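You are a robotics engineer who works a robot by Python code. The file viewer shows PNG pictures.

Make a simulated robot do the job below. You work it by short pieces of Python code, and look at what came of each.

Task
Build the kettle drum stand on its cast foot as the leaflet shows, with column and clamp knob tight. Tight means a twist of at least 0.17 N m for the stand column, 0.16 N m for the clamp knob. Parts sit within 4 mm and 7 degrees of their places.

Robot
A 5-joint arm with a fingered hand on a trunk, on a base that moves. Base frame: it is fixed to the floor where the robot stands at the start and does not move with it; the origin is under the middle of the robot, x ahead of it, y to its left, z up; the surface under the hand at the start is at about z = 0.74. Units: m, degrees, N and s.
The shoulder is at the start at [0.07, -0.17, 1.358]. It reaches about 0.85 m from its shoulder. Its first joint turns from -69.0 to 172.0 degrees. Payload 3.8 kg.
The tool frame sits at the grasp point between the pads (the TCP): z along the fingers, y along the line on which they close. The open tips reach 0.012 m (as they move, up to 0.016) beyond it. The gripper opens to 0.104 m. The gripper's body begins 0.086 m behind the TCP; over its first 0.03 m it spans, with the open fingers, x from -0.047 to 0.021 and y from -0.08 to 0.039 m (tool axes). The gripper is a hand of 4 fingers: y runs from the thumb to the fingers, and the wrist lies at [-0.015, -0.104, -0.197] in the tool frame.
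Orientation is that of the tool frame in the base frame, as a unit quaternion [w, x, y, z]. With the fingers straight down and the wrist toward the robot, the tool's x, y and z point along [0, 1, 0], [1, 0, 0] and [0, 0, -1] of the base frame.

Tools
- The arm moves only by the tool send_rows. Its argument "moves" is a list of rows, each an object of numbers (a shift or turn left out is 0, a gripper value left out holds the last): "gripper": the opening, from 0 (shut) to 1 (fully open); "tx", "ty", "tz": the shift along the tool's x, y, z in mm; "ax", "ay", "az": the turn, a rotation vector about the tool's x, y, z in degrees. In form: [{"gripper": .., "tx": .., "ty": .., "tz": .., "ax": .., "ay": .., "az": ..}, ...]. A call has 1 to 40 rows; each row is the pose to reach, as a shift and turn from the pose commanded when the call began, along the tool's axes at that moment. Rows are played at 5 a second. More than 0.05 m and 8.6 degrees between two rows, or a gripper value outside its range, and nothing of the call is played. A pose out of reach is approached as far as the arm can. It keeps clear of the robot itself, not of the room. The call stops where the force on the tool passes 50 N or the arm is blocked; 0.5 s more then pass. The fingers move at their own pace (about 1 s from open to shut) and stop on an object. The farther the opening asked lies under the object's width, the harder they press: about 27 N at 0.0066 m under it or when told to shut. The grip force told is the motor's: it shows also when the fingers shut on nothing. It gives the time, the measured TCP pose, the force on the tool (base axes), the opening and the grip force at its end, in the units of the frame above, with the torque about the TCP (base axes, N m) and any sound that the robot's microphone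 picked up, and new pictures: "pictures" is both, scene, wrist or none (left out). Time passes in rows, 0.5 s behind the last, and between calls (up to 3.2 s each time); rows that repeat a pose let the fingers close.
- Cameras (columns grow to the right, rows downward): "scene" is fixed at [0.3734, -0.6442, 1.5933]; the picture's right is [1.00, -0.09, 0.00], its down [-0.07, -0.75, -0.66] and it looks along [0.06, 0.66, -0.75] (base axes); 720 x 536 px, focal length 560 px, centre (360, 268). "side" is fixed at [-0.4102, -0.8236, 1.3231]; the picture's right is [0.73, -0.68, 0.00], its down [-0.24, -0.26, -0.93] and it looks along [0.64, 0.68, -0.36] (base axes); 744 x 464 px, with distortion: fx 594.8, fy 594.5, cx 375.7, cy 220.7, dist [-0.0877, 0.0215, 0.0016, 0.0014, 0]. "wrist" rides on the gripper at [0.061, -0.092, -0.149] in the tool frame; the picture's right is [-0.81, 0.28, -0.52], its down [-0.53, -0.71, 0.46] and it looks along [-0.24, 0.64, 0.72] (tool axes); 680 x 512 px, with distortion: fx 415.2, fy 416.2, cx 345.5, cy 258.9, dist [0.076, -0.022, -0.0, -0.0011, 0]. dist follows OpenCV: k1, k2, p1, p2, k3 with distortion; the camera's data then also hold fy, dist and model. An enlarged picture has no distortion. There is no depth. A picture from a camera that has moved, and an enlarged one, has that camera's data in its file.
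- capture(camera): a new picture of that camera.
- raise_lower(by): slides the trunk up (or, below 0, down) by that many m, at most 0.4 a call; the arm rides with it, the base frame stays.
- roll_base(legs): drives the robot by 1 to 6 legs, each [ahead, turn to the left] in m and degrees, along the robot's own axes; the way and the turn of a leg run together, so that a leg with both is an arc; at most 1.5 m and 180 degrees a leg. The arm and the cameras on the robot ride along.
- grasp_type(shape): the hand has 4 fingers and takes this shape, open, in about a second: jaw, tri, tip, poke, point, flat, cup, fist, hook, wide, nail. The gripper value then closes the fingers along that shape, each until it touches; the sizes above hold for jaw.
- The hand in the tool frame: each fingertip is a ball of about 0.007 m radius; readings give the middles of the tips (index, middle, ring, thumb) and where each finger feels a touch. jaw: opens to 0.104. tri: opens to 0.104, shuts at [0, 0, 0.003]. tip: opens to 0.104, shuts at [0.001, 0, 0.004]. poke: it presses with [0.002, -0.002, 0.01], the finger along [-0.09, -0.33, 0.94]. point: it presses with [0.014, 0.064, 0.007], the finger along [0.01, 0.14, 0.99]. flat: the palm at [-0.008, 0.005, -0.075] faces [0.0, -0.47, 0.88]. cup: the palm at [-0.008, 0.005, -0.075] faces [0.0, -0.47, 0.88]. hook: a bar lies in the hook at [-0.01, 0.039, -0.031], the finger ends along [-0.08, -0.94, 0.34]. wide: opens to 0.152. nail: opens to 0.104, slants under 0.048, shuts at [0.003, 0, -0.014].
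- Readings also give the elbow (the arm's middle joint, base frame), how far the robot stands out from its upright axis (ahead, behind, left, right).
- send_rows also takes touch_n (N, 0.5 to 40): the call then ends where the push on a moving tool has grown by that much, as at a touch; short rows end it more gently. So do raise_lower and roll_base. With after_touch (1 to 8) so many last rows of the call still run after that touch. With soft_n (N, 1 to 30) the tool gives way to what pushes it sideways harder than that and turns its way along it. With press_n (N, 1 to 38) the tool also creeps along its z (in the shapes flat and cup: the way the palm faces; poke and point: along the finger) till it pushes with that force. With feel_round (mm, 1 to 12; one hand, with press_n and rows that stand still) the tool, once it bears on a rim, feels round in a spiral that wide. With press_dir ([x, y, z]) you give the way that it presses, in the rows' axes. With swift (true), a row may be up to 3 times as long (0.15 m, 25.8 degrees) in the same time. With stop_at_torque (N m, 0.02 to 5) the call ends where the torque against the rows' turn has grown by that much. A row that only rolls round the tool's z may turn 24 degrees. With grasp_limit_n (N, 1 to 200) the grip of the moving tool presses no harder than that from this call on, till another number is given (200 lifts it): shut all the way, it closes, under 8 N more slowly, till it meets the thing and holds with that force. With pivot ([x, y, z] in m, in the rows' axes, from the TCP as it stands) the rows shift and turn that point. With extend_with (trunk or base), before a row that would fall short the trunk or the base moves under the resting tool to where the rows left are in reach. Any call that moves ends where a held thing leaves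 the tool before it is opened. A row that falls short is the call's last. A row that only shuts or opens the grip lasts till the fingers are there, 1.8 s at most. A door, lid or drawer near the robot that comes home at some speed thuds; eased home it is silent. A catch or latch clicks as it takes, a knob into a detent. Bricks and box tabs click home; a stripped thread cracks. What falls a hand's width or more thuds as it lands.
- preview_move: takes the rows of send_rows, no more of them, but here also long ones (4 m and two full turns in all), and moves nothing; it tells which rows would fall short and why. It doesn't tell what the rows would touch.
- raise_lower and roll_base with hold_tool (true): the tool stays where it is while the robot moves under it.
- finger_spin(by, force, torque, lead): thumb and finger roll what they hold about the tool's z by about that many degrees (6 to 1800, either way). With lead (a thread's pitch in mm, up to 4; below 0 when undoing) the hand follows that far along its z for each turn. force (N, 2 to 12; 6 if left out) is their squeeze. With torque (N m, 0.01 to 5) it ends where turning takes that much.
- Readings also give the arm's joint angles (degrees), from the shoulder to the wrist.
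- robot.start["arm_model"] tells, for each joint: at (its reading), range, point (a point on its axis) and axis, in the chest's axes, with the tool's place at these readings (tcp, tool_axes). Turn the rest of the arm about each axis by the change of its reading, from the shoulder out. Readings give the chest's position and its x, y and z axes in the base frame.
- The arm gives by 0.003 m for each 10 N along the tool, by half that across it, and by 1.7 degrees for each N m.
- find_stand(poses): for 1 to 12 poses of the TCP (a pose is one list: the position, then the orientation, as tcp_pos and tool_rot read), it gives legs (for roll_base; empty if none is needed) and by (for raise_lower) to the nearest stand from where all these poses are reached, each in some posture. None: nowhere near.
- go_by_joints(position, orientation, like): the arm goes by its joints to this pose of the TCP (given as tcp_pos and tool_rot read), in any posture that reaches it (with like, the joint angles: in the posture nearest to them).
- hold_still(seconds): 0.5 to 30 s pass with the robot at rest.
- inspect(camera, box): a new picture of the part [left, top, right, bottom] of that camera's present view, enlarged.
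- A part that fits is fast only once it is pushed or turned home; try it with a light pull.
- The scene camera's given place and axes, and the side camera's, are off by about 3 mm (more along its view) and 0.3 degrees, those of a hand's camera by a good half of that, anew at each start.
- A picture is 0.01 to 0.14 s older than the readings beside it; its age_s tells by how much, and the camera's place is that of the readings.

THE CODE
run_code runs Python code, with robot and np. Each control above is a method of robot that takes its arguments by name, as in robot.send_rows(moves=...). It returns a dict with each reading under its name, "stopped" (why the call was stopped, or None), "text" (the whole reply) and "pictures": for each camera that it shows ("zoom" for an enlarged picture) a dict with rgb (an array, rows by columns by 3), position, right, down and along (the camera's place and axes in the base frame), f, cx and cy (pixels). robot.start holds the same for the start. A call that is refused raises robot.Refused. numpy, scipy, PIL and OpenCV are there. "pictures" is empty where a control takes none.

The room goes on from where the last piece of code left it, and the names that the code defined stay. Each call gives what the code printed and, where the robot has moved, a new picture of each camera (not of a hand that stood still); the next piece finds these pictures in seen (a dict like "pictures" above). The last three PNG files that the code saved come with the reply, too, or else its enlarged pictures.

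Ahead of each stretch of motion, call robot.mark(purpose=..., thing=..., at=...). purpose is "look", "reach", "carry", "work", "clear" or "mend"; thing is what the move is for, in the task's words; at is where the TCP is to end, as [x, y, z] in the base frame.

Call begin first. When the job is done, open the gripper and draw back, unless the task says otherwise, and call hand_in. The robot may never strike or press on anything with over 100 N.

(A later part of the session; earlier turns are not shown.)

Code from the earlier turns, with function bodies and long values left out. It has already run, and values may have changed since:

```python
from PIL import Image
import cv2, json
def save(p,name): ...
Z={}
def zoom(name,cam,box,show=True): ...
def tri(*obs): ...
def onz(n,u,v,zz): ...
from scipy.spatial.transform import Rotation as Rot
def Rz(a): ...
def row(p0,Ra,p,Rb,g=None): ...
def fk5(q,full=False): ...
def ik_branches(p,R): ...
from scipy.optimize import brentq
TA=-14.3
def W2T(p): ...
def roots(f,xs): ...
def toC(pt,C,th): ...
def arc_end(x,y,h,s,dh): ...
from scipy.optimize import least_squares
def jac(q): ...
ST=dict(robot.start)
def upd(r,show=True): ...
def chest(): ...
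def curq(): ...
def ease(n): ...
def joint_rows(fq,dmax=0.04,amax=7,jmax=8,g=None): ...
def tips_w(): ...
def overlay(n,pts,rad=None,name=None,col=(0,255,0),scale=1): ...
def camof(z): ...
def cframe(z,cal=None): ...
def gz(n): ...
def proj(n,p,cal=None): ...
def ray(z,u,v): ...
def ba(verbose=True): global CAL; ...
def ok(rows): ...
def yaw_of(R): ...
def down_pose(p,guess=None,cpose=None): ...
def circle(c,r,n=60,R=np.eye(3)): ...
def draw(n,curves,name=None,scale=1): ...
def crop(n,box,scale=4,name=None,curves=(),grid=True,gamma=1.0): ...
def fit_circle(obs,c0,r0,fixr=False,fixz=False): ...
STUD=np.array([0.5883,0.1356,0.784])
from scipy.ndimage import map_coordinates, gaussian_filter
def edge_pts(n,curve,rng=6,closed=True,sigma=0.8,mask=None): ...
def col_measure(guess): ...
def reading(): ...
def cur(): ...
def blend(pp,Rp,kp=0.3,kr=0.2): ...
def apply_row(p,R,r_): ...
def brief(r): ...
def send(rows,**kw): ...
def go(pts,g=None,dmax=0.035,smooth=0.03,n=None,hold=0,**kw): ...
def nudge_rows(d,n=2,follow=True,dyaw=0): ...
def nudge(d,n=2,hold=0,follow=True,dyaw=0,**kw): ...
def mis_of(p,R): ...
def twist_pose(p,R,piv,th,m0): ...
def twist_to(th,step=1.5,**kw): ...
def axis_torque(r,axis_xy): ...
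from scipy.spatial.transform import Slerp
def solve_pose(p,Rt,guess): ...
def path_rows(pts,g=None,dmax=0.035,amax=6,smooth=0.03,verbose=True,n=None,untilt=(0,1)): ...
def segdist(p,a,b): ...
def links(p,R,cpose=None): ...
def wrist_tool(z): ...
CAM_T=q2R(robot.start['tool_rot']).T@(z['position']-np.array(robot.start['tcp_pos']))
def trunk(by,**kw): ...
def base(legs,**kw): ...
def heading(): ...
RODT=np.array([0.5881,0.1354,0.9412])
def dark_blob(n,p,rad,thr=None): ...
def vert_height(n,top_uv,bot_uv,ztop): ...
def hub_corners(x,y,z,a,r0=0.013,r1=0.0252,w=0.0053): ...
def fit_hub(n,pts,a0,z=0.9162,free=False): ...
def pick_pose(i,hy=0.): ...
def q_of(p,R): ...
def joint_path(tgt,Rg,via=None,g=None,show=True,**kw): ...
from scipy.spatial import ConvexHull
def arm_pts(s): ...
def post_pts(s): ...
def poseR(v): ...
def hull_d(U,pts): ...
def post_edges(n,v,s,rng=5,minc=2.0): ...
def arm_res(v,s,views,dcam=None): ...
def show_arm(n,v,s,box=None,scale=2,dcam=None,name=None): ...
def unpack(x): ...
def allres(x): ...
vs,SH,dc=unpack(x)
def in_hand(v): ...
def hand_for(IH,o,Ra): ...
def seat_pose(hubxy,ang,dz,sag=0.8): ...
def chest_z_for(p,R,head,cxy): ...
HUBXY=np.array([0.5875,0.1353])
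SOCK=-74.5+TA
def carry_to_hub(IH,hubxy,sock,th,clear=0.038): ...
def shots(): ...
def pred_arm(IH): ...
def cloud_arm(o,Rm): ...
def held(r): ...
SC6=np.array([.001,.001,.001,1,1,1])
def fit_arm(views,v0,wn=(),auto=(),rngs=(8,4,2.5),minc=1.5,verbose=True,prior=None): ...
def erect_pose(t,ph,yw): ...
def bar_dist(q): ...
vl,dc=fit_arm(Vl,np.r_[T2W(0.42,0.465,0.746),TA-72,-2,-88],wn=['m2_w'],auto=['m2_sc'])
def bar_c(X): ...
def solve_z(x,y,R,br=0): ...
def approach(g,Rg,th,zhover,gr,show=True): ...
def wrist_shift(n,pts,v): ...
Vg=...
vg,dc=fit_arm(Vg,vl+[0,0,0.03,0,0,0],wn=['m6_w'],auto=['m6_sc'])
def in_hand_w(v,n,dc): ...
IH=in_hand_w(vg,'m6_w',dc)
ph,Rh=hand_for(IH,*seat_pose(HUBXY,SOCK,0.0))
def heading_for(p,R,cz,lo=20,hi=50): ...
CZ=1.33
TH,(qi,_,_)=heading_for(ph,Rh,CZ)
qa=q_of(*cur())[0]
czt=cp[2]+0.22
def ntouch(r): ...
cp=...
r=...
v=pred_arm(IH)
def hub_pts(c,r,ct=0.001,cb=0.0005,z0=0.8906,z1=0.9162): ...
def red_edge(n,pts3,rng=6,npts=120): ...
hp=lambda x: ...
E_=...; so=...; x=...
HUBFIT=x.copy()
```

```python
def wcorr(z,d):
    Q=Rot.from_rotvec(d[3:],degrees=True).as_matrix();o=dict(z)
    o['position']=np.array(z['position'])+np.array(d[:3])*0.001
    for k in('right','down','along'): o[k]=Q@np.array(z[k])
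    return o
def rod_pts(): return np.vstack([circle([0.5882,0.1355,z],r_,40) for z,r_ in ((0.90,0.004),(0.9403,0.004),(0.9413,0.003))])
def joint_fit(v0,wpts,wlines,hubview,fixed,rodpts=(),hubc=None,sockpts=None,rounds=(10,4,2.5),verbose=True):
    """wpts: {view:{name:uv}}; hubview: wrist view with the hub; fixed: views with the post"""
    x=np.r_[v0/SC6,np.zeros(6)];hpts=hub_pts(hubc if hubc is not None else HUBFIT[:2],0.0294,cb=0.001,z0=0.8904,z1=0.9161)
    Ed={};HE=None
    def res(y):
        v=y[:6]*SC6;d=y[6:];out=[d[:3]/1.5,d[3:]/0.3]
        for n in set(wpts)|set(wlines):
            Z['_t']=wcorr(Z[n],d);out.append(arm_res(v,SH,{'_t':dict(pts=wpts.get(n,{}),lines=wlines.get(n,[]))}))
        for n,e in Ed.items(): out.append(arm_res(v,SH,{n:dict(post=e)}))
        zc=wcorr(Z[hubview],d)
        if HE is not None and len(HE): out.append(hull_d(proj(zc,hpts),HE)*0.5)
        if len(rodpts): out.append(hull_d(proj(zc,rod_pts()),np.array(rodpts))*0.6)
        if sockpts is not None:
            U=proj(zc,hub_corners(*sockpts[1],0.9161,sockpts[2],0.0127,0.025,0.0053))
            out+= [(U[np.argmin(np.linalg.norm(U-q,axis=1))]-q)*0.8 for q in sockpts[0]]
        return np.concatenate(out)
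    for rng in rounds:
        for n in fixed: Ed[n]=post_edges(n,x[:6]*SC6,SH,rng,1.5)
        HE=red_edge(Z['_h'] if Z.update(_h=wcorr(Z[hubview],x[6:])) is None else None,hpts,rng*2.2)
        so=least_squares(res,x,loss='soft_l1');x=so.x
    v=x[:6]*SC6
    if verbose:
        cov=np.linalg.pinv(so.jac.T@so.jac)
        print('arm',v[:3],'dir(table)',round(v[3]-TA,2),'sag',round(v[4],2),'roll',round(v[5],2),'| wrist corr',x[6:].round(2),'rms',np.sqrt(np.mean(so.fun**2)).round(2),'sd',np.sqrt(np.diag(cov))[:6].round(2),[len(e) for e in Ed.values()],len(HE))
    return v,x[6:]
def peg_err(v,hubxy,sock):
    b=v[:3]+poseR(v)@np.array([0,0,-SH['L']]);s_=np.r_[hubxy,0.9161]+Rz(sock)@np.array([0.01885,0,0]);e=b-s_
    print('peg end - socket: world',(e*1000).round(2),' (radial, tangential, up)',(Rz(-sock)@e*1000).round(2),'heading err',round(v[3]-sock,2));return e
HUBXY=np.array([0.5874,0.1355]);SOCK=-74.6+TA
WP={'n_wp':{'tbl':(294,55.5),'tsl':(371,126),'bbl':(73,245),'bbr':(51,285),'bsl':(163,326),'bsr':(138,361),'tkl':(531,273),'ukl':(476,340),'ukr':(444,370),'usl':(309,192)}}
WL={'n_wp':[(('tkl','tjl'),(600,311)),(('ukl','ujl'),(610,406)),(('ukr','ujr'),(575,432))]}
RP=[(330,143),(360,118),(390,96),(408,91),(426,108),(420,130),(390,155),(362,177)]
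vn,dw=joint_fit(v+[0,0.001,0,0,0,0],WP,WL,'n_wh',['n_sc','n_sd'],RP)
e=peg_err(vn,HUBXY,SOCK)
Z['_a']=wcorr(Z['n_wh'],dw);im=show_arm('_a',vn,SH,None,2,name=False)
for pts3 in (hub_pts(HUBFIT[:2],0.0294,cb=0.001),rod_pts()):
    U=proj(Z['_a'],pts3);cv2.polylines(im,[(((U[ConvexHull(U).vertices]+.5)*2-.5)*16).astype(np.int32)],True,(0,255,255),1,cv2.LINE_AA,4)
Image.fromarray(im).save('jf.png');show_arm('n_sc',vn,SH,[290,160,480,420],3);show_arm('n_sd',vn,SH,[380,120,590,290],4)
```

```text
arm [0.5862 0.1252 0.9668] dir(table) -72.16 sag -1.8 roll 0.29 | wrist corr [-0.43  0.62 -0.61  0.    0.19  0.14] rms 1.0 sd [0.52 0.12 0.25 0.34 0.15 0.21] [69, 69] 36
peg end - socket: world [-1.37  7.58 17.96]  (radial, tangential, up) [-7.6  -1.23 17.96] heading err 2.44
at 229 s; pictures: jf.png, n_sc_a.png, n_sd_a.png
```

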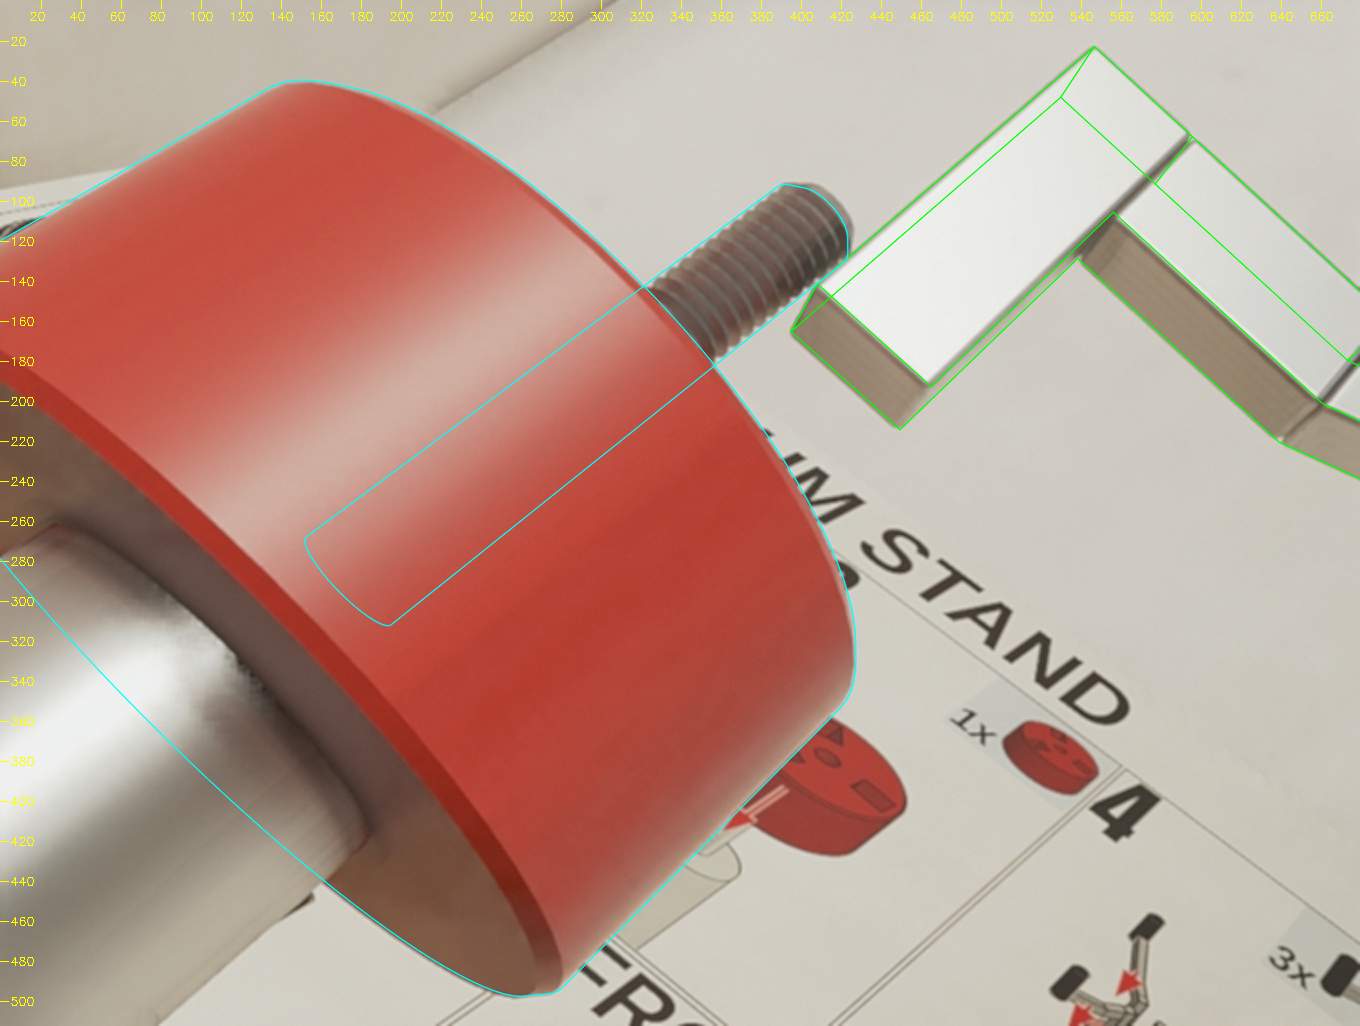

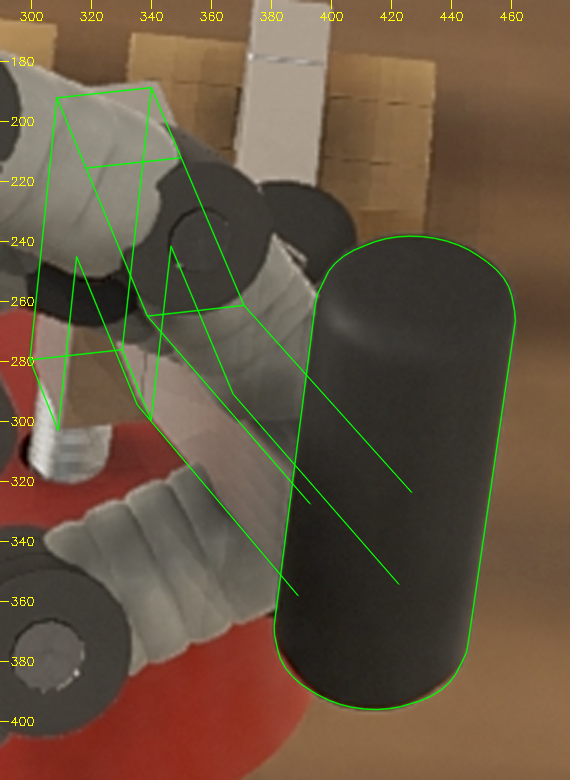

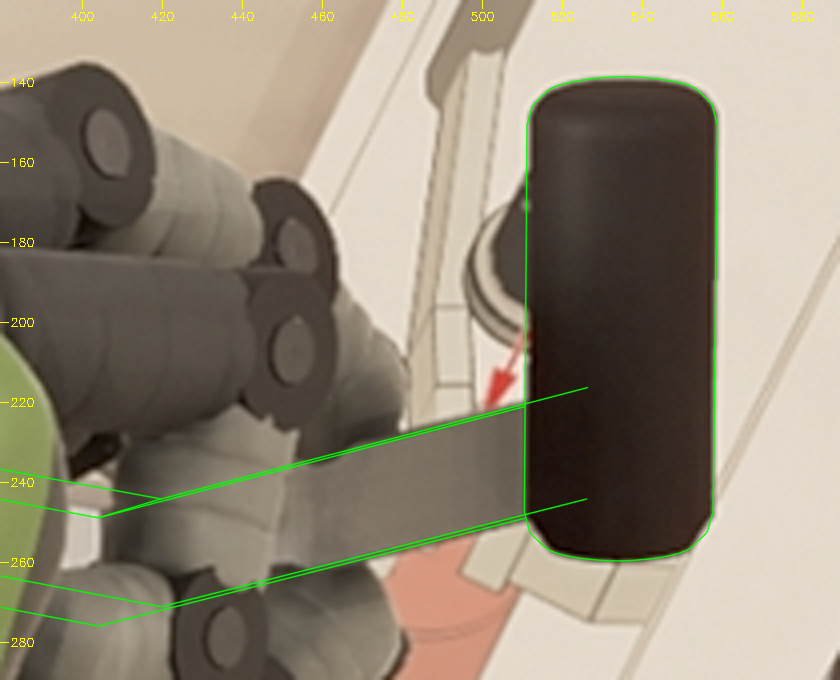

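```python
def plan_move(v,hubxy,sock,dz,sag=0.3,head=None,verbose=True):
    """hand pose that puts the peg's end dz over the socket; heading and sag share what the 5 joints can't do"""
    p,R=cur();ih=(R.T@(v[:3]-p),R.T@poseR(v));m0=mis_of(p,R)[0]
    def pose(a):
        Ra=poseR([0,0,0,sock+a[0],sag+a[1],a[2]]);b=np.r_[hubxy,0.9161+dz]+Rz(sock)@np.array([0.01885,0,0])
        return hand_for(ih,b-Ra@np.array([0,0,-SH['L']]),Ra)
    so=least_squares(lambda a:np.r_[a,30*(mis_of(*pose(a))[0])],np.zeros(3))
    if verbose: print('mis now',round(m0,2),'mis at ideal',round(mis_of(*pose(np.zeros(3)))[0],2),'left (heading, sag, roll)',so.x.round(2))
    return pose(so.x)
for dz in (0.004,-0.018): pt_,Rt_=plan_move(vn,HUBXY,SOCK,dz)
```

```text
mis now -0.19 mis at ideal -3.3 left (heading, sag, roll) [ 3.14 -3.35  1.12]
mis now -0.19 mis at ideal -3.79 left (heading, sag, roll) [ 3.55 -3.56  1.2 ]
at 229 s; pictures: none, as the robot has not moved
```

```python
IH=in_hand(vn)
def line_rows(pt,Rt,n,via=None):
    p,R=cur();sl=Slerp([0,1],Rot.from_matrix([R,Rt]));rows=[]
    for t in ease(n):
        q=p+(pt-p)*t
        if via is not None: q=(1-t)**2*p+2*t*(1-t)*via+t*t*pt
        rows.append(row(p,R,q,sl(t).as_matrix()))
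    return rows
r=base([[0,-2.5]])
v=pred_arm(IH);peg_err(v,HUBXY,SOCK)
pt_,Rt_=plan_move(v,HUBXY,SOCK,0.006)
r=send(line_rows(pt_,Rt_,5,via=np.r_[pt_[:2],cur()[0][2]]))
zoom('o_wh','wrist',[0,210,320,451]);zoom('o_wp','wrist',[160,245,340,380]);zoom('o_sc','scene',[380,135,500,224],False);zoom('o_sd','side',[350,115,474,192],False)
v=pred_arm(IH);show_arm('o_sc',v,SH,[260,160,480,440],3)
```

```text
t 229.6 stopped: None | tcp [0.5865 0.0509 0.9754] yaw 95.1 z-axis [0.999 0.042 0.014] F [-1.0, 0.9, 0.2] T [0.0, -0.02, -0.03] w 0.0017 gf 12.0
    fingertips: [[0.01, 0.0053, 0.0043], [-0.008, 0.0067, 0.0041], [-0.0246, -0.0036, -0.0652], [0.0004, -0.0149, 0.0034]]
    touch: [[0.0096, 0.0008, 0.0047], [-0.0069, 0.0024, 0.0037], -, [0.0012, -0.0095, 0.0033]]
    joint angles: [-9.0, -5.6, 0.0, 75.0, 0.0, 60.2, -27.8]
chest [0.0729 0.0183 1.3566] heading(table) 34.04324144598654
peg end - socket: world [  3.53 -15.86  18.8 ]  (radial, tangential, up) [15.92  3.22 18.8 ] heading err -0.06
mis now -0.18 mis at ideal -0.21 left (heading, sag, roll) [ 0.2  -0.22  0.06]
t 231.8 stopped: None | tcp [0.582  0.0652 0.9595] yaw 94.7 z-axis [0.999 0.04  0.011] F [-0.2, 0.0, 0.2] T [-0.01, -0.01, -0.01] w 0.0017 gf 12.3
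    fingertips: [[0.01, 0.0053, 0.0043], [-0.008, 0.0067, 0.0041], [-0.0246, -0.0036, -0.0652], [0.0004, -0.0149, 0.0034]]
    touch: [[0.0082, 0.0007, 0.0039], [-0.0072, 0.0018, 0.0038], -, [-0.0003, -0.0102, 0.0039]]
    joint angles: [-7.0, -7.6, 0.0, 69.2, 0.0, 64.5, -27.7]
at 232 s; pictures: scene, wrist, side, o_wh.png, o_wp.png, o_sc_a.png
```

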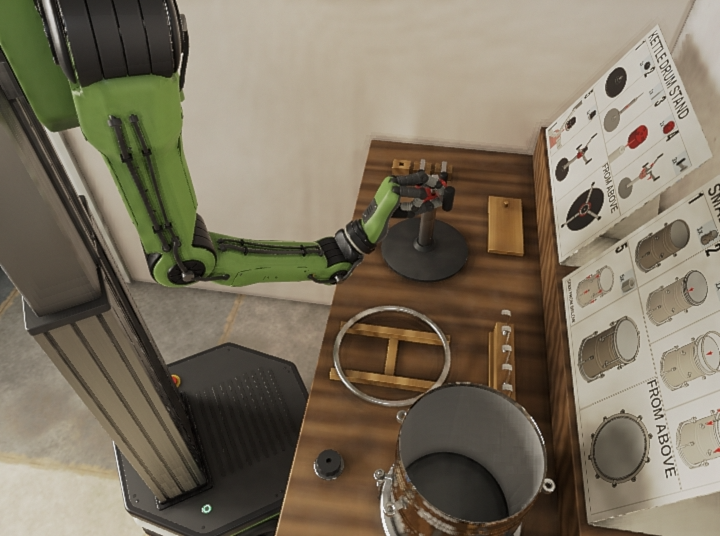

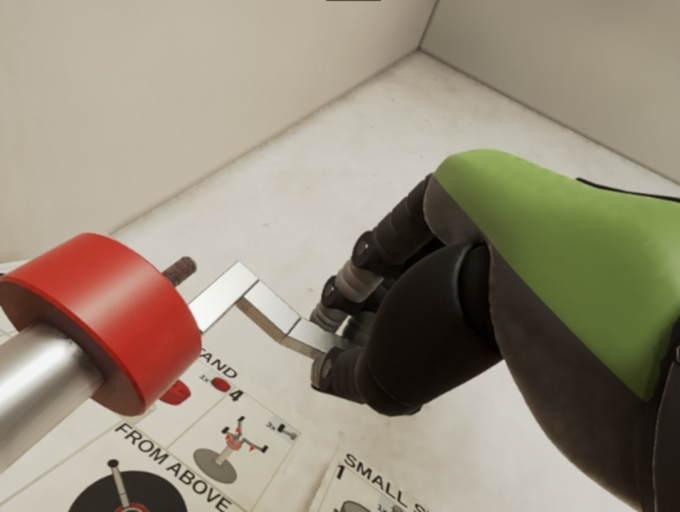

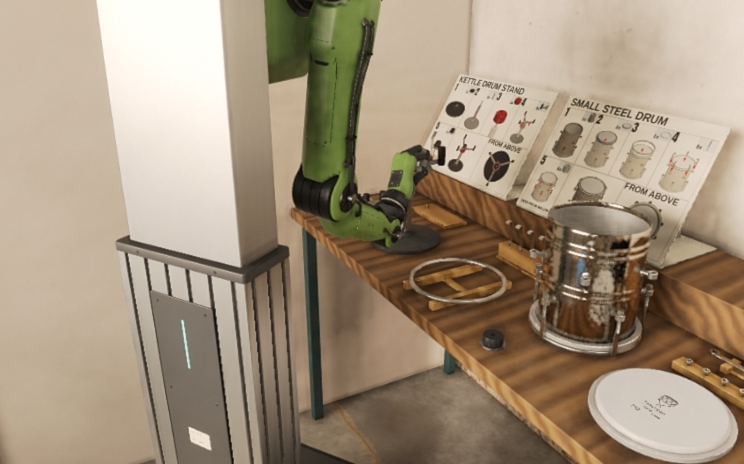

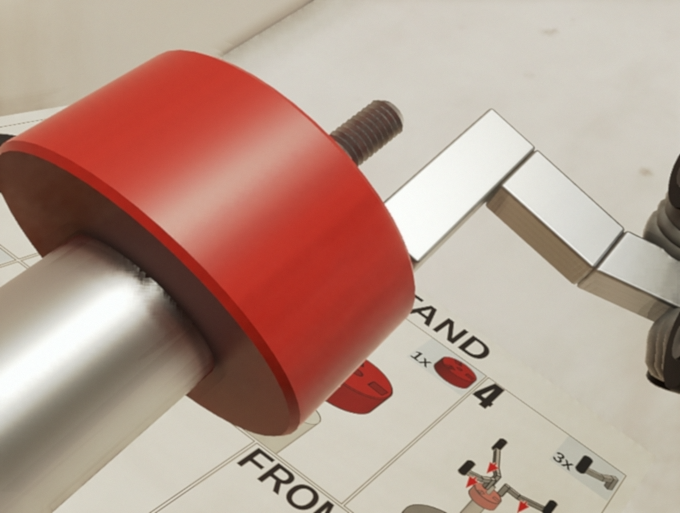

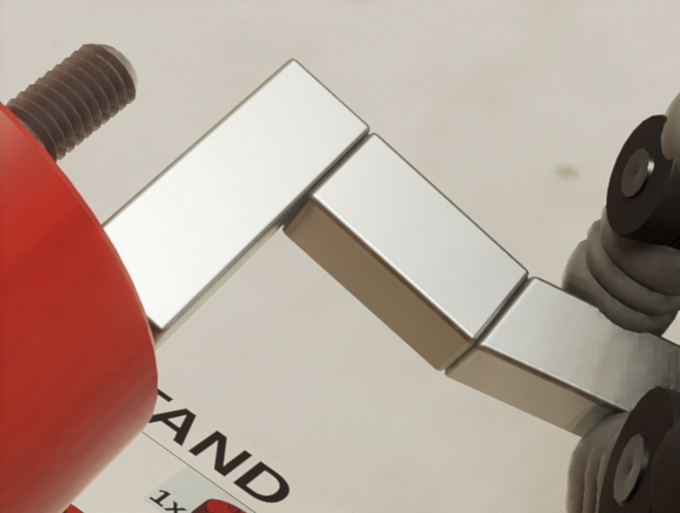

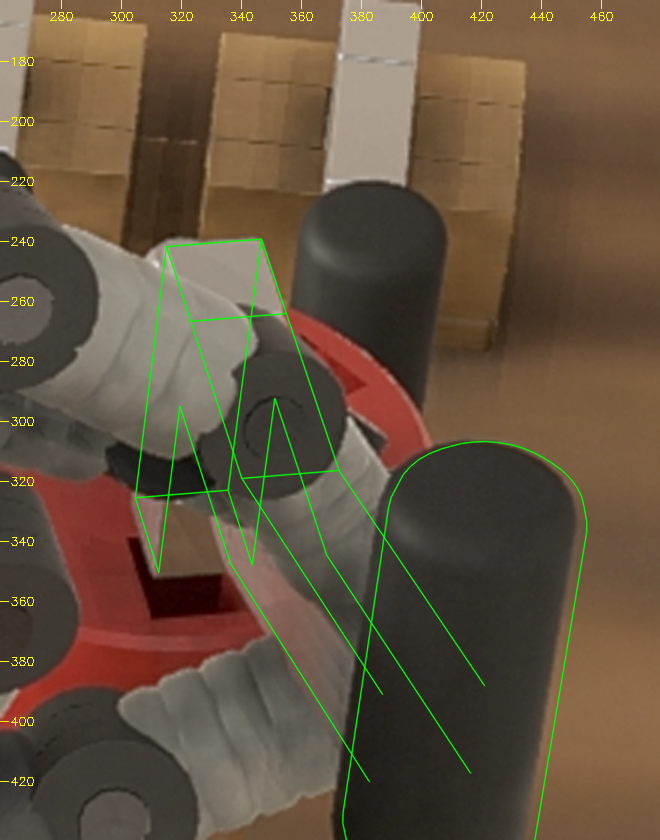

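```python
def joint_fit(v0,wpts,wlines,hubview,fixed,rodpts=(),hubc=None,sockpts=None,rounds=(10,4,2.5),verbose=True,fpts={},flines={}):
    x=np.r_[v0/SC6,np.zeros(6)];hpts=hub_pts(hubc if hubc is not None else HUBFIT[:2],0.0294,cb=0.001,z0=0.8904,z1=0.9161)
    Ed={};HE=None
    def res(y):
        v=y[:6]*SC6;d=y[6:];out=[d[:3]/1.5,d[3:]/0.3]
        for n in set(wpts)|set(wlines):
            Z['_t']=wcorr(Z[n],d);out.append(arm_res(v,SH,{'_t':dict(pts=wpts.get(n,{}),lines=wlines.get(n,[]))}))
        for n,e in Ed.items(): out.append(arm_res(v,SH,{n:dict(post=e,pts=fpts.get(n,{}),lines=flines.get(n,[]))}) if len(e) else [])
        zc=wcorr(Z[hubview],d)
        if HE is not None and len(HE): out.append(hull_d(proj(zc,hpts),HE)*0.5)
        if len(rodpts): out.append(hull_d(proj(zc,rod_pts()),np.array(rodpts))*0.6)
        if sockpts is not None:
            U=proj(zc,hub_corners(*sockpts[1],0.9161,sockpts[2],0.0127,0.025,0.0053))
            out+= [(U[np.argmin(np.linalg.norm(U-q,axis=1))]-q)*0.8 for q in sockpts[0]]
        return np.concatenate(out)
    for rng in rounds:
        for n in fixed: Ed[n]=post_edges(n,x[:6]*SC6,SH,rng,1.5)
        if sockpts is None:
            Z['_h']=wcorr(Z[hubview],x[6:]);HE=red_edge('_h',hpts,rng*2.2)
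        so=least_squares(res,x,loss='soft_l1');x=so.x
    v=x[:6]*SC6
    if verbose:
        cov=np.linalg.pinv(so.jac.T@so.jac)
        print('arm',v[:3],'dir(table)',round(v[3]-TA,2),'sag',round(v[4],2),'roll',round(v[5],2),'| wrist corr',x[6:].round(2),'rms',np.sqrt(np.mean(so.fun**2)).round(2),'sd',np.sqrt(np.diag(cov))[:6].round(2),[len(e) for e in Ed.values()],0 if HE is None else len(HE))
    return v,x[6:]
WP2={'o_wp':{k:(u[0]-0.5,u[1]+2.2) for k,u in WP['n_wp'].items()}}
WL2={'o_wp':[(k,(u[0]-0.5,u[1]+2)) for k,u in WL['n_wp']]}
vo,dw=joint_fit(v,WP2,WL2,'o_wh',['o_sc','o_sd'],[(331,133),(355,113),(378,99),(395,102),(404,116),(400,133),(380,149),(361,164)],fpts={'o_sc':{'bsl':(311.3,351.7),'tbr':(346,238.7)}})
e=peg_err(vo,HUBXY,SOCK)
Ro=poseR(vo);Apts=arm_pts(SH)
low=[vo[:3]+Ro@Apts[k]-[0,0,e[2]] for k in('bbl','bbr','bsr','bsl')]
crop('o_sc',[285,310,365,380],10,curves=[np.array(low),hub_corners(*HUBXY,0.9161,SOCK,0.0127,0.025,0.0053)[:4]*[1,1,1]],gamma=0.7)
print([proj('o_sc',q).round(1) for q in low],proj('o_sc',hub_corners(*HUBXY,0.9161,SOCK,0.0127,0.025,0.0053)[:4]).round(1))
```

```text
arm [0.5874 0.1171 0.9541] dir(table) -74.87 sag 0.11 roll 0.02 | wrist corr [ 0.07  1.01  0.24 -0.22  0.22 -0.03] rms 0.91 sd [0.15 0.08 0.13 0.12 0.08 0.17] [70, 69] 30
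peg end - socket: world [-0.39  0.56  5.26]  (radial, tangential, up) [-0.56 -0.38  5.26] heading err -0.27
[array([302.1, 338.2]), array([332.9, 335.8]), array([340.6, 360.7]), array([309.5, 363.1])] [[301.8 338.7]
 [309.9 365.1]
 [344.  362.4]
 [335.6 336.1]]
at 232 s; pictures: o_sc_c.png
```

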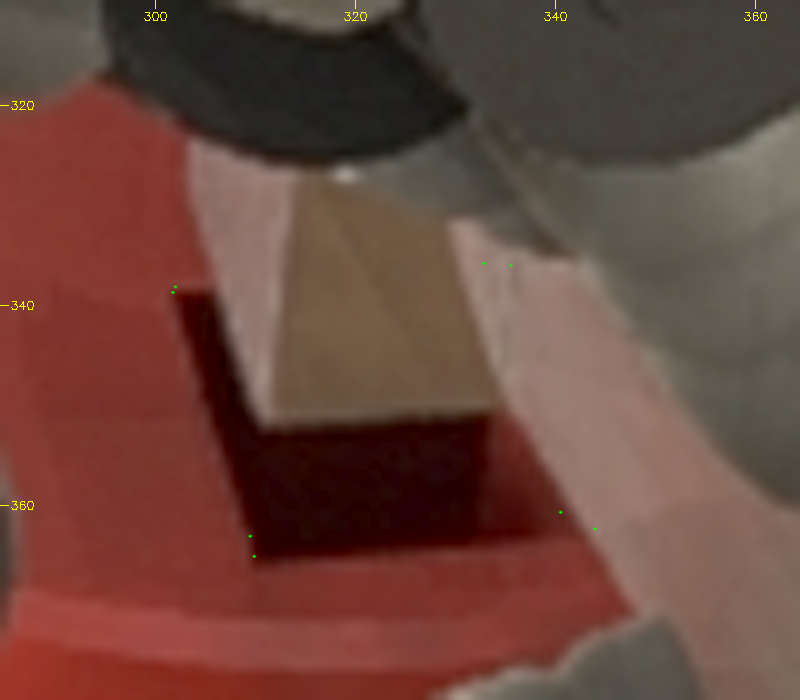

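```python
p,R=cur()
r=send([row(p,R,p+[0.0004,-0.0007,-0.003],R)])
zoom('o_sc','scene',[380,135,500,224],False);a=crop('o_sc',[285,310,365,380],6,name=False,gamma=0.7)
z0=ST['chest position'][2]
r=trunk(-0.022,touch_n=3)
print('sank',z0-ST['chest position'][2])
zoom('p_sc','scene',[380,135,500,224],False);b=crop('p_sc',[285,310,365,380],6,name=False,gamma=0.7)
Image.fromarray(np.hstack([a,b])).save('ab.png')
zoom('p_wh','wrist',[0,180,360,451]);zoom('p_sd','side',[350,125,474,202])
```

```text
t 232.3 stopped: None | tcp [0.5816 0.0654 0.9562] yaw 94.9 z-axis [0.999 0.041 0.012] F [0.2, -0.4, 0.0] T [0.01, 0.0, -0.01] w 0.0017 gf 11.9
    fingertips: [[0.01, 0.0053, 0.0043], [-0.008, 0.0067, 0.0041], [-0.0246, -0.0036, -0.0652], [0.0004, -0.0149, 0.0034]]
    touch: [[0.0096, 0.001, 0.0042], [-0.0083, 0.002, 0.0038], -, [0.0003, -0.0105, 0.0044]]
    joint angles: [-6.7, -7.6, 0.0, 68.0, 0.0, 65.3, -27.7]
t 233.7 stopped: the force on the tool changed by as much as was asked; the commanded pose is now the measured one | tcp [0.5807 0.0673 0.951 ] yaw 95.2 z-axis [0.999 0.042 0.013] F [0.5, -2.8, 1.4] T [0.02, -0.01, -0.03] w 0.0013 gf 12.1
    fingertips: [[0.0096, 0.0058, 0.0055], [-0.008, 0.0067, 0.0041], [-0.0246, -0.0036, -0.0652], [0.0004, -0.0149, 0.0034]]
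    touch: [[0.0093, 0.002, 0.0042], [-0.0081, 0.0015, 0.004], -, [0.0002, -0.0104, 0.0038]]
    joint angles: [-6.7, -7.5, 0.0, 68.1, 0.0, 65.4, -27.6]
    stopped: the force on the tool changed by as much as was asked; the commanded pose is now the measured one
sank 0.005300000000000082
at 234 s; pictures: scene, wrist, side, ab.png, p_wh.png, p_sd.png
```

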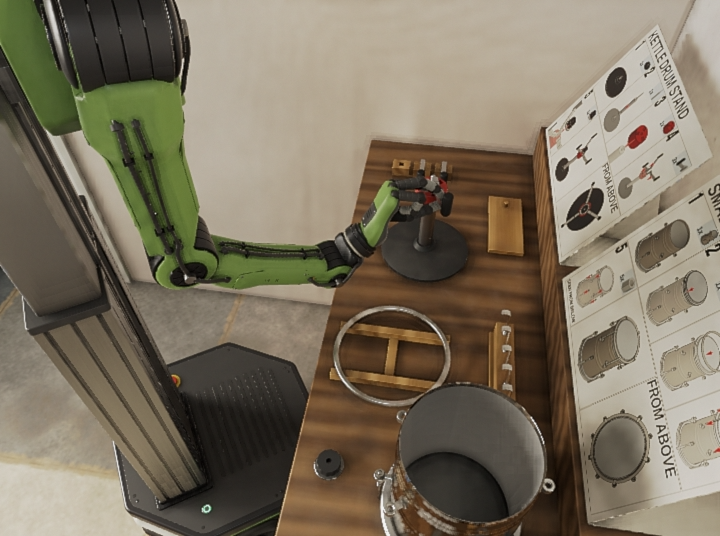

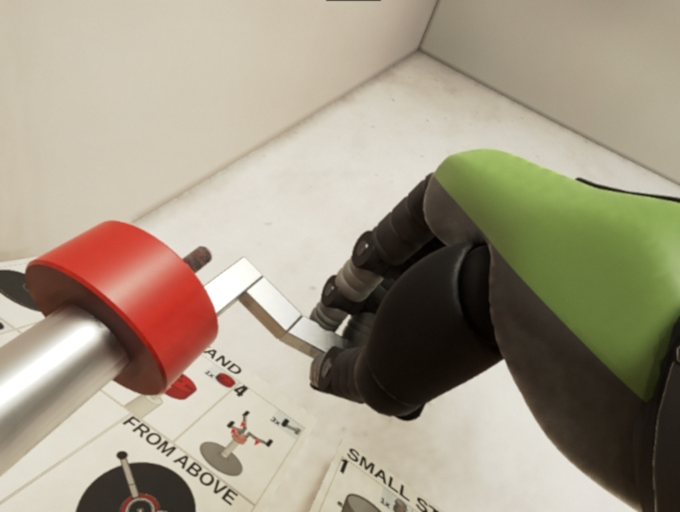

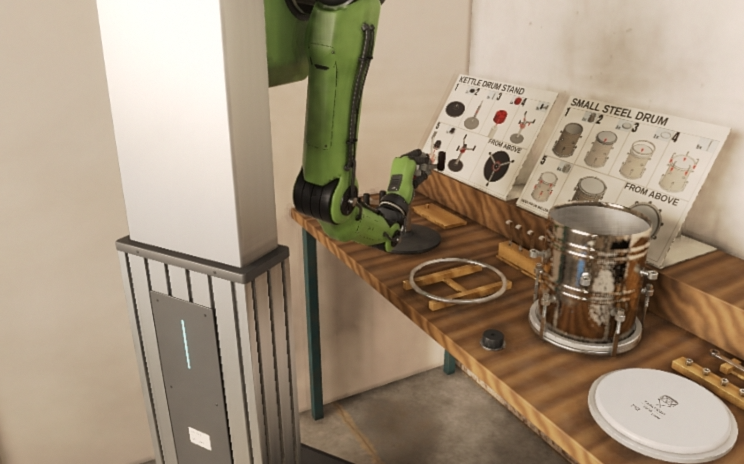

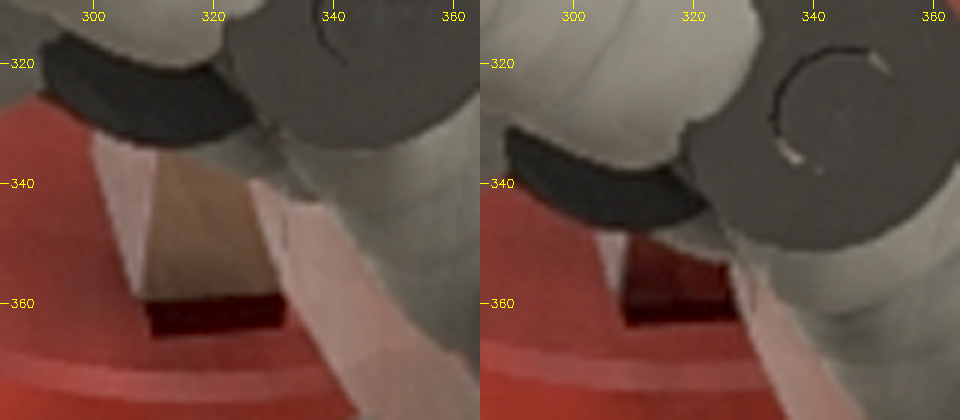

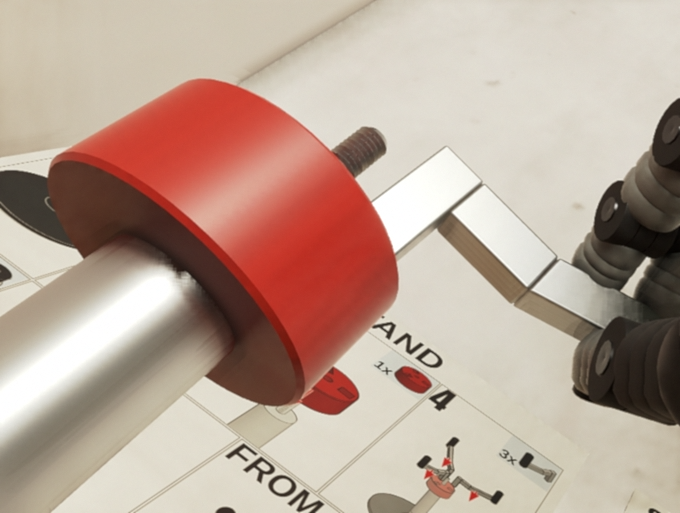

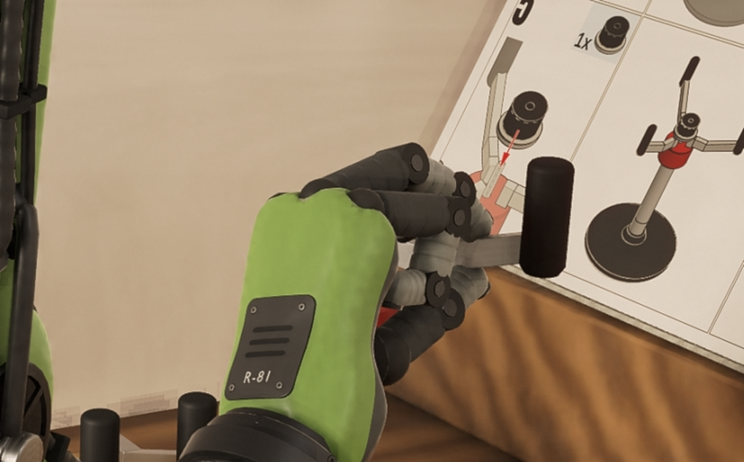

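```python
r=trunk(0.0045)
def look_peg():
    zoom('o_wh','wrist',[0,210,320,451],False);zoom('o_wp','wrist',[160,245,340,380]);zoom('o_sc','scene',[380,135,500,224],False);zoom('o_sd','side',[350,115,474,192],False)
    crop('o_sc',[285,310,365,380],10,curves=[hub_corners(*HUBXY,0.9161,SOCK,0.0127,0.025,0.0053)[:4]],gamma=0.7);save(Z['o_wh'],'o_wh.png')
look_peg()
```

```text
t 234.4 stopped: None | tcp [0.5804 0.0654 0.954 ] yaw 94.9 z-axis [0.999 0.041 0.012] F [-0.7, -0.5, -0.5] T [-0.04, 0.02, 0.03] w 0.0014 gf 12.3
    fingertips: [[0.0096, 0.0056, 0.0041], [-0.008, 0.0067, 0.0041], [-0.0246, -0.0036, -0.0652], [0.0004, -0.0149, 0.0034]]
    touch: [[0.0091, 0.001, 0.0042], [-0.0075, 0.0018, 0.0039], -, [-0.0003, -0.0108, 0.0041]]
    joint angles: [-6.7, -7.5, 0.0, 67.9, 0.0, 65.4, -27.6]
at 234 s; pictures: scene, wrist, side, o_wp.png, o_sc_c.png, o_wh.png
```

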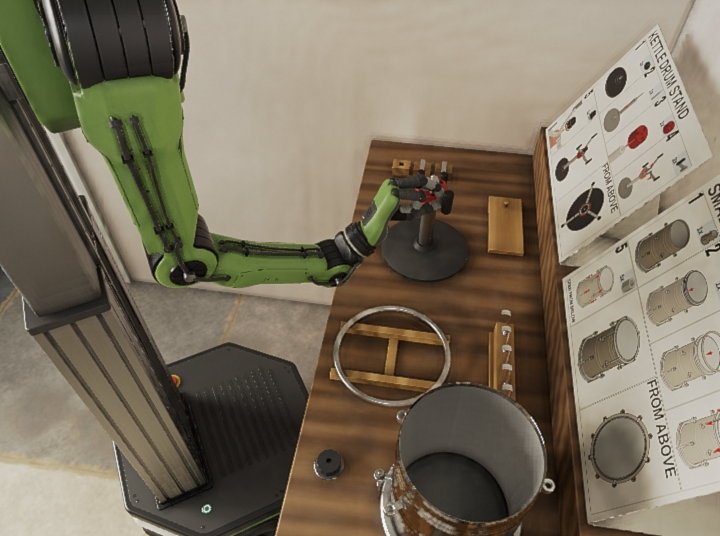

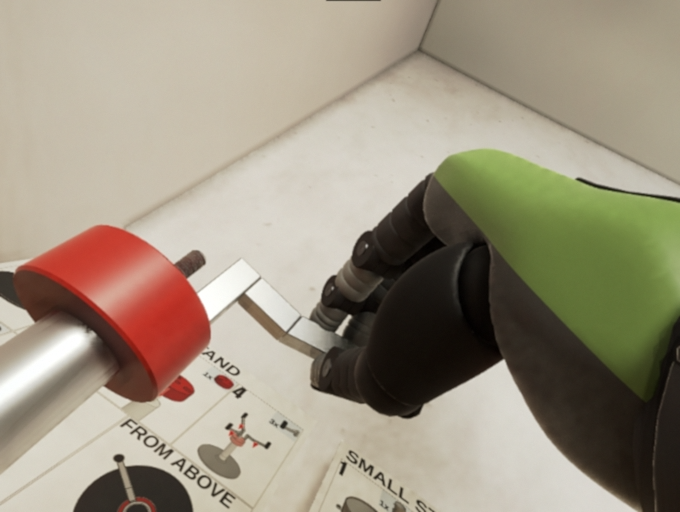

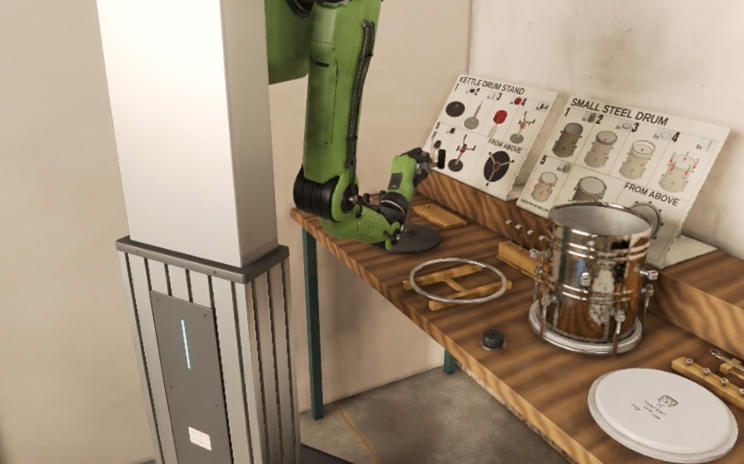

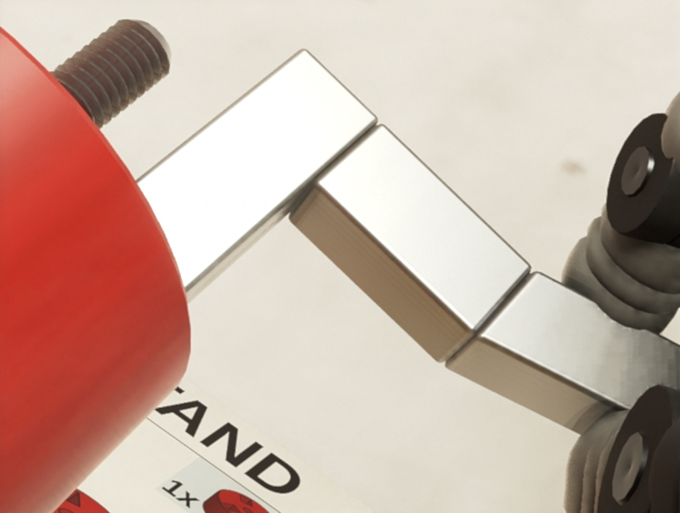

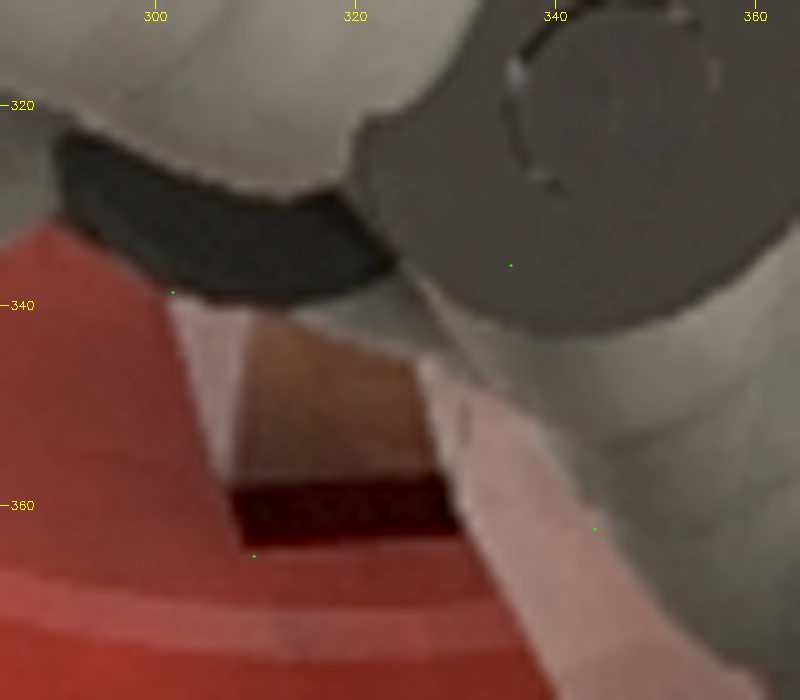

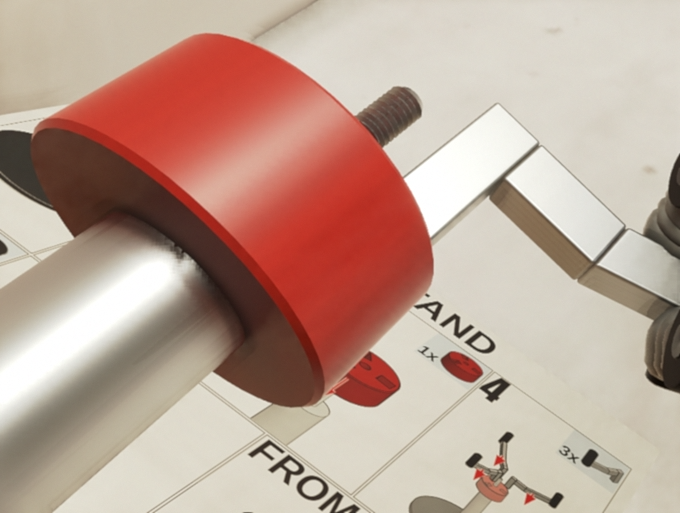

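```python
c_old=onz('o_sc',309.9,365.5,0.9161);c_new=onz('o_sc',308.8,364.3,0.9161);HUBXY=HUBXY+(c_new-c_old)[:2];print(HUBXY)
WP3={'o_wp':{'tbl':(304,48),'tsl':(379,120),'usl':(316,183),'tkl':(534,269),'ukl':(477,334),'ukr':(445,362)}}
WL3={'o_wp':[(('tbl','bbl'),(139,181)),(('tsl','bsl'),(187,287)),(('tkl','tjl'),(600,309)),(('ukl','ujl'),(615,406)),(('ukr','ujr'),(578,433))]}
vo,dw=joint_fit(vo+[-0.0005,0,-0.003,0,1,0],WP3,WL3,'o_wh',['o_sc','o_sd'],[(355,116),(378,99),(398,86),(414,90),(423,104),(419,119),(400,134),(383,147)],hubc=HUBXY,fpts={'o_sc':{'bsl':(307.5,358.2)}})
e=peg_err(vo,HUBXY,SOCK)
pt_,Rt_=plan_move(vo,HUBXY,SOCK,e[2],sag=0.5);print((pt_-cur()[0])*1000,Rot.from_matrix(Rt_@cur()[1].T).as_rotvec(degrees=True))
```

```text
[0.5872 0.1361]
arm [0.5866 0.117  0.9504] dir(table) -75.24 sag 2.18 roll -0.2 | wrist corr [-1.92  0.54  1.36 -0.13  0.63 -0.03] rms 1.0 sd [0.37 0.1  0.21 0.25 0.13 0.2 ] [70, 70] 29
peg end - socket: world [-1.02  1.01  1.58]  (radial, tangential, up) [-1.02 -1.    1.58] heading err -0.64
mis now -0.13 mis at ideal 0.93 left (heading, sag, roll) [-0.89  0.94 -0.24]
[ 0.8181 -0.4956  0.6772] [-0.7379  0.04   -0.246 ]
at 234 s; pictures: none, as the robot has not moved
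```

```python
import inspect as _i
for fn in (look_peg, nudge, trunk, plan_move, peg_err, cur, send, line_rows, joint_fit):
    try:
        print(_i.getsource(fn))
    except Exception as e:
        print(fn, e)
print(reading().keys())
```

```text
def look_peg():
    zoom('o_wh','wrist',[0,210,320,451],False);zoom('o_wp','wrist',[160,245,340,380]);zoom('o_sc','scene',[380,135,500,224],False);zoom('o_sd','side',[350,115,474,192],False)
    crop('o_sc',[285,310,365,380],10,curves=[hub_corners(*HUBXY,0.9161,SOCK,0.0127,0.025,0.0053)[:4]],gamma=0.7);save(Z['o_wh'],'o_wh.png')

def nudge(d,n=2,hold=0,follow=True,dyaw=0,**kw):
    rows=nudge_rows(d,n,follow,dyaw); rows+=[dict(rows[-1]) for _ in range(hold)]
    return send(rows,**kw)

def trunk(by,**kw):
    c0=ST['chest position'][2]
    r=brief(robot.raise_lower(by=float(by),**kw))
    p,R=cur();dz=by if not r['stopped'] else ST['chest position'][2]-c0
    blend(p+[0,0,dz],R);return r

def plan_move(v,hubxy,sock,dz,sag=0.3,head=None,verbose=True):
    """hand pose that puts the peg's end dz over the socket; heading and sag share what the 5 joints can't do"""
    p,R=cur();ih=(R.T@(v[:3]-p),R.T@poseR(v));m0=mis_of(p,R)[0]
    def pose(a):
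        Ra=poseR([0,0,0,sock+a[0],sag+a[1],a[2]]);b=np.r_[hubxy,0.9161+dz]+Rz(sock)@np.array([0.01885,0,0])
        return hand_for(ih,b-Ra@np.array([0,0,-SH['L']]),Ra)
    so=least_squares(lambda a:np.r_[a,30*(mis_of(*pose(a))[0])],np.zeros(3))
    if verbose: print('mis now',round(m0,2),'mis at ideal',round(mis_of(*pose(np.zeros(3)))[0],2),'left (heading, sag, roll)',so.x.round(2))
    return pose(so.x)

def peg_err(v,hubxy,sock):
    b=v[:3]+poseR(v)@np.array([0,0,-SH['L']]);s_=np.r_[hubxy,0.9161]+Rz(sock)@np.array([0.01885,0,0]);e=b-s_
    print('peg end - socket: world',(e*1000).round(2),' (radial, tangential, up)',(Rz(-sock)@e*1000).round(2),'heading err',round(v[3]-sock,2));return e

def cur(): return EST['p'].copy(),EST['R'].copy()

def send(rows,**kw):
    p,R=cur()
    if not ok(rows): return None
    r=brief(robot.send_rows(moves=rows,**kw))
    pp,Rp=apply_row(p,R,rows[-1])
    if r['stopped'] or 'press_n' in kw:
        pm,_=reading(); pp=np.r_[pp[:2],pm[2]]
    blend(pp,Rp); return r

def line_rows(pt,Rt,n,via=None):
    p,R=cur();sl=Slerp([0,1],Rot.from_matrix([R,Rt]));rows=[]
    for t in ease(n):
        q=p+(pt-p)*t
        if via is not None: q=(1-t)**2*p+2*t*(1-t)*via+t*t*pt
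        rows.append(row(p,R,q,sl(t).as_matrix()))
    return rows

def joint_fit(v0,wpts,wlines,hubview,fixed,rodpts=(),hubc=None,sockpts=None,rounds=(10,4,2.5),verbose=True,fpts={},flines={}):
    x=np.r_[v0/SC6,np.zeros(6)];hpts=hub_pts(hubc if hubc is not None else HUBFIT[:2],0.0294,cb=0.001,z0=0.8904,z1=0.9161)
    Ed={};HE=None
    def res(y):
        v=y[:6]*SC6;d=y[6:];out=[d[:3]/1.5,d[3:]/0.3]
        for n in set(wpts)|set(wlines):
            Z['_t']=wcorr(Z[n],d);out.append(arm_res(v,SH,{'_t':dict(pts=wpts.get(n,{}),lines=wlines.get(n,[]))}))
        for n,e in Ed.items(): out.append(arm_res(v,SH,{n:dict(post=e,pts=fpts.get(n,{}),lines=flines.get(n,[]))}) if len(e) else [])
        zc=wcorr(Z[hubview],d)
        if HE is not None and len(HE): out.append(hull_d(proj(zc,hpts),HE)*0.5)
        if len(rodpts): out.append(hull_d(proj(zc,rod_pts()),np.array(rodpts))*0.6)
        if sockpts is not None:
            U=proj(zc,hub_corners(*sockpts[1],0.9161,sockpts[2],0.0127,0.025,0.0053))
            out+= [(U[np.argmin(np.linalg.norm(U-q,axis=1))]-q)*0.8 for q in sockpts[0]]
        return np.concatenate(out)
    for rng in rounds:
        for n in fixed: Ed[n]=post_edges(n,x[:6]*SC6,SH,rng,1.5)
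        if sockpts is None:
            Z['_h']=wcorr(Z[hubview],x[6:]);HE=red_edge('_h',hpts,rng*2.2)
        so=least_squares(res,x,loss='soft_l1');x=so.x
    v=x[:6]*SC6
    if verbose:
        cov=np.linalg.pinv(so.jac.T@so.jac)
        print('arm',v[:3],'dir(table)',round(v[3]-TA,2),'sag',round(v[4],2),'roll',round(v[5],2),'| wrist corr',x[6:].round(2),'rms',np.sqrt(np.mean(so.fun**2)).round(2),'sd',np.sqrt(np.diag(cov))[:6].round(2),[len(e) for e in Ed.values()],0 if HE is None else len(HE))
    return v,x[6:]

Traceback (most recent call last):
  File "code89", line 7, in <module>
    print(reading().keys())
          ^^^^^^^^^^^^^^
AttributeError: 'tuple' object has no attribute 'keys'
at 234 s; pictures: none, as the robot has not moved
```

```python
import inspect as _i
look_peg()
print(cur(), reading())
```

```text
(array([0.5816, 0.0657, 0.9553]), array([[-0.0375, -0.0213,  0.9991],
       [ 0.9664,  0.2536,  0.0417],
       [-0.2543,  0.9671,  0.0111]])) (array([0.5804, 0.0654, 0.954 ]), array([[-0.0365, -0.0218,  0.9991],
       [ 0.9667,  0.2526,  0.0408],
       [-0.2532,  0.9673,  0.0119]]))
at 234 s; pictures: o_wp.png, o_sc_c.png, o_wh.png
```

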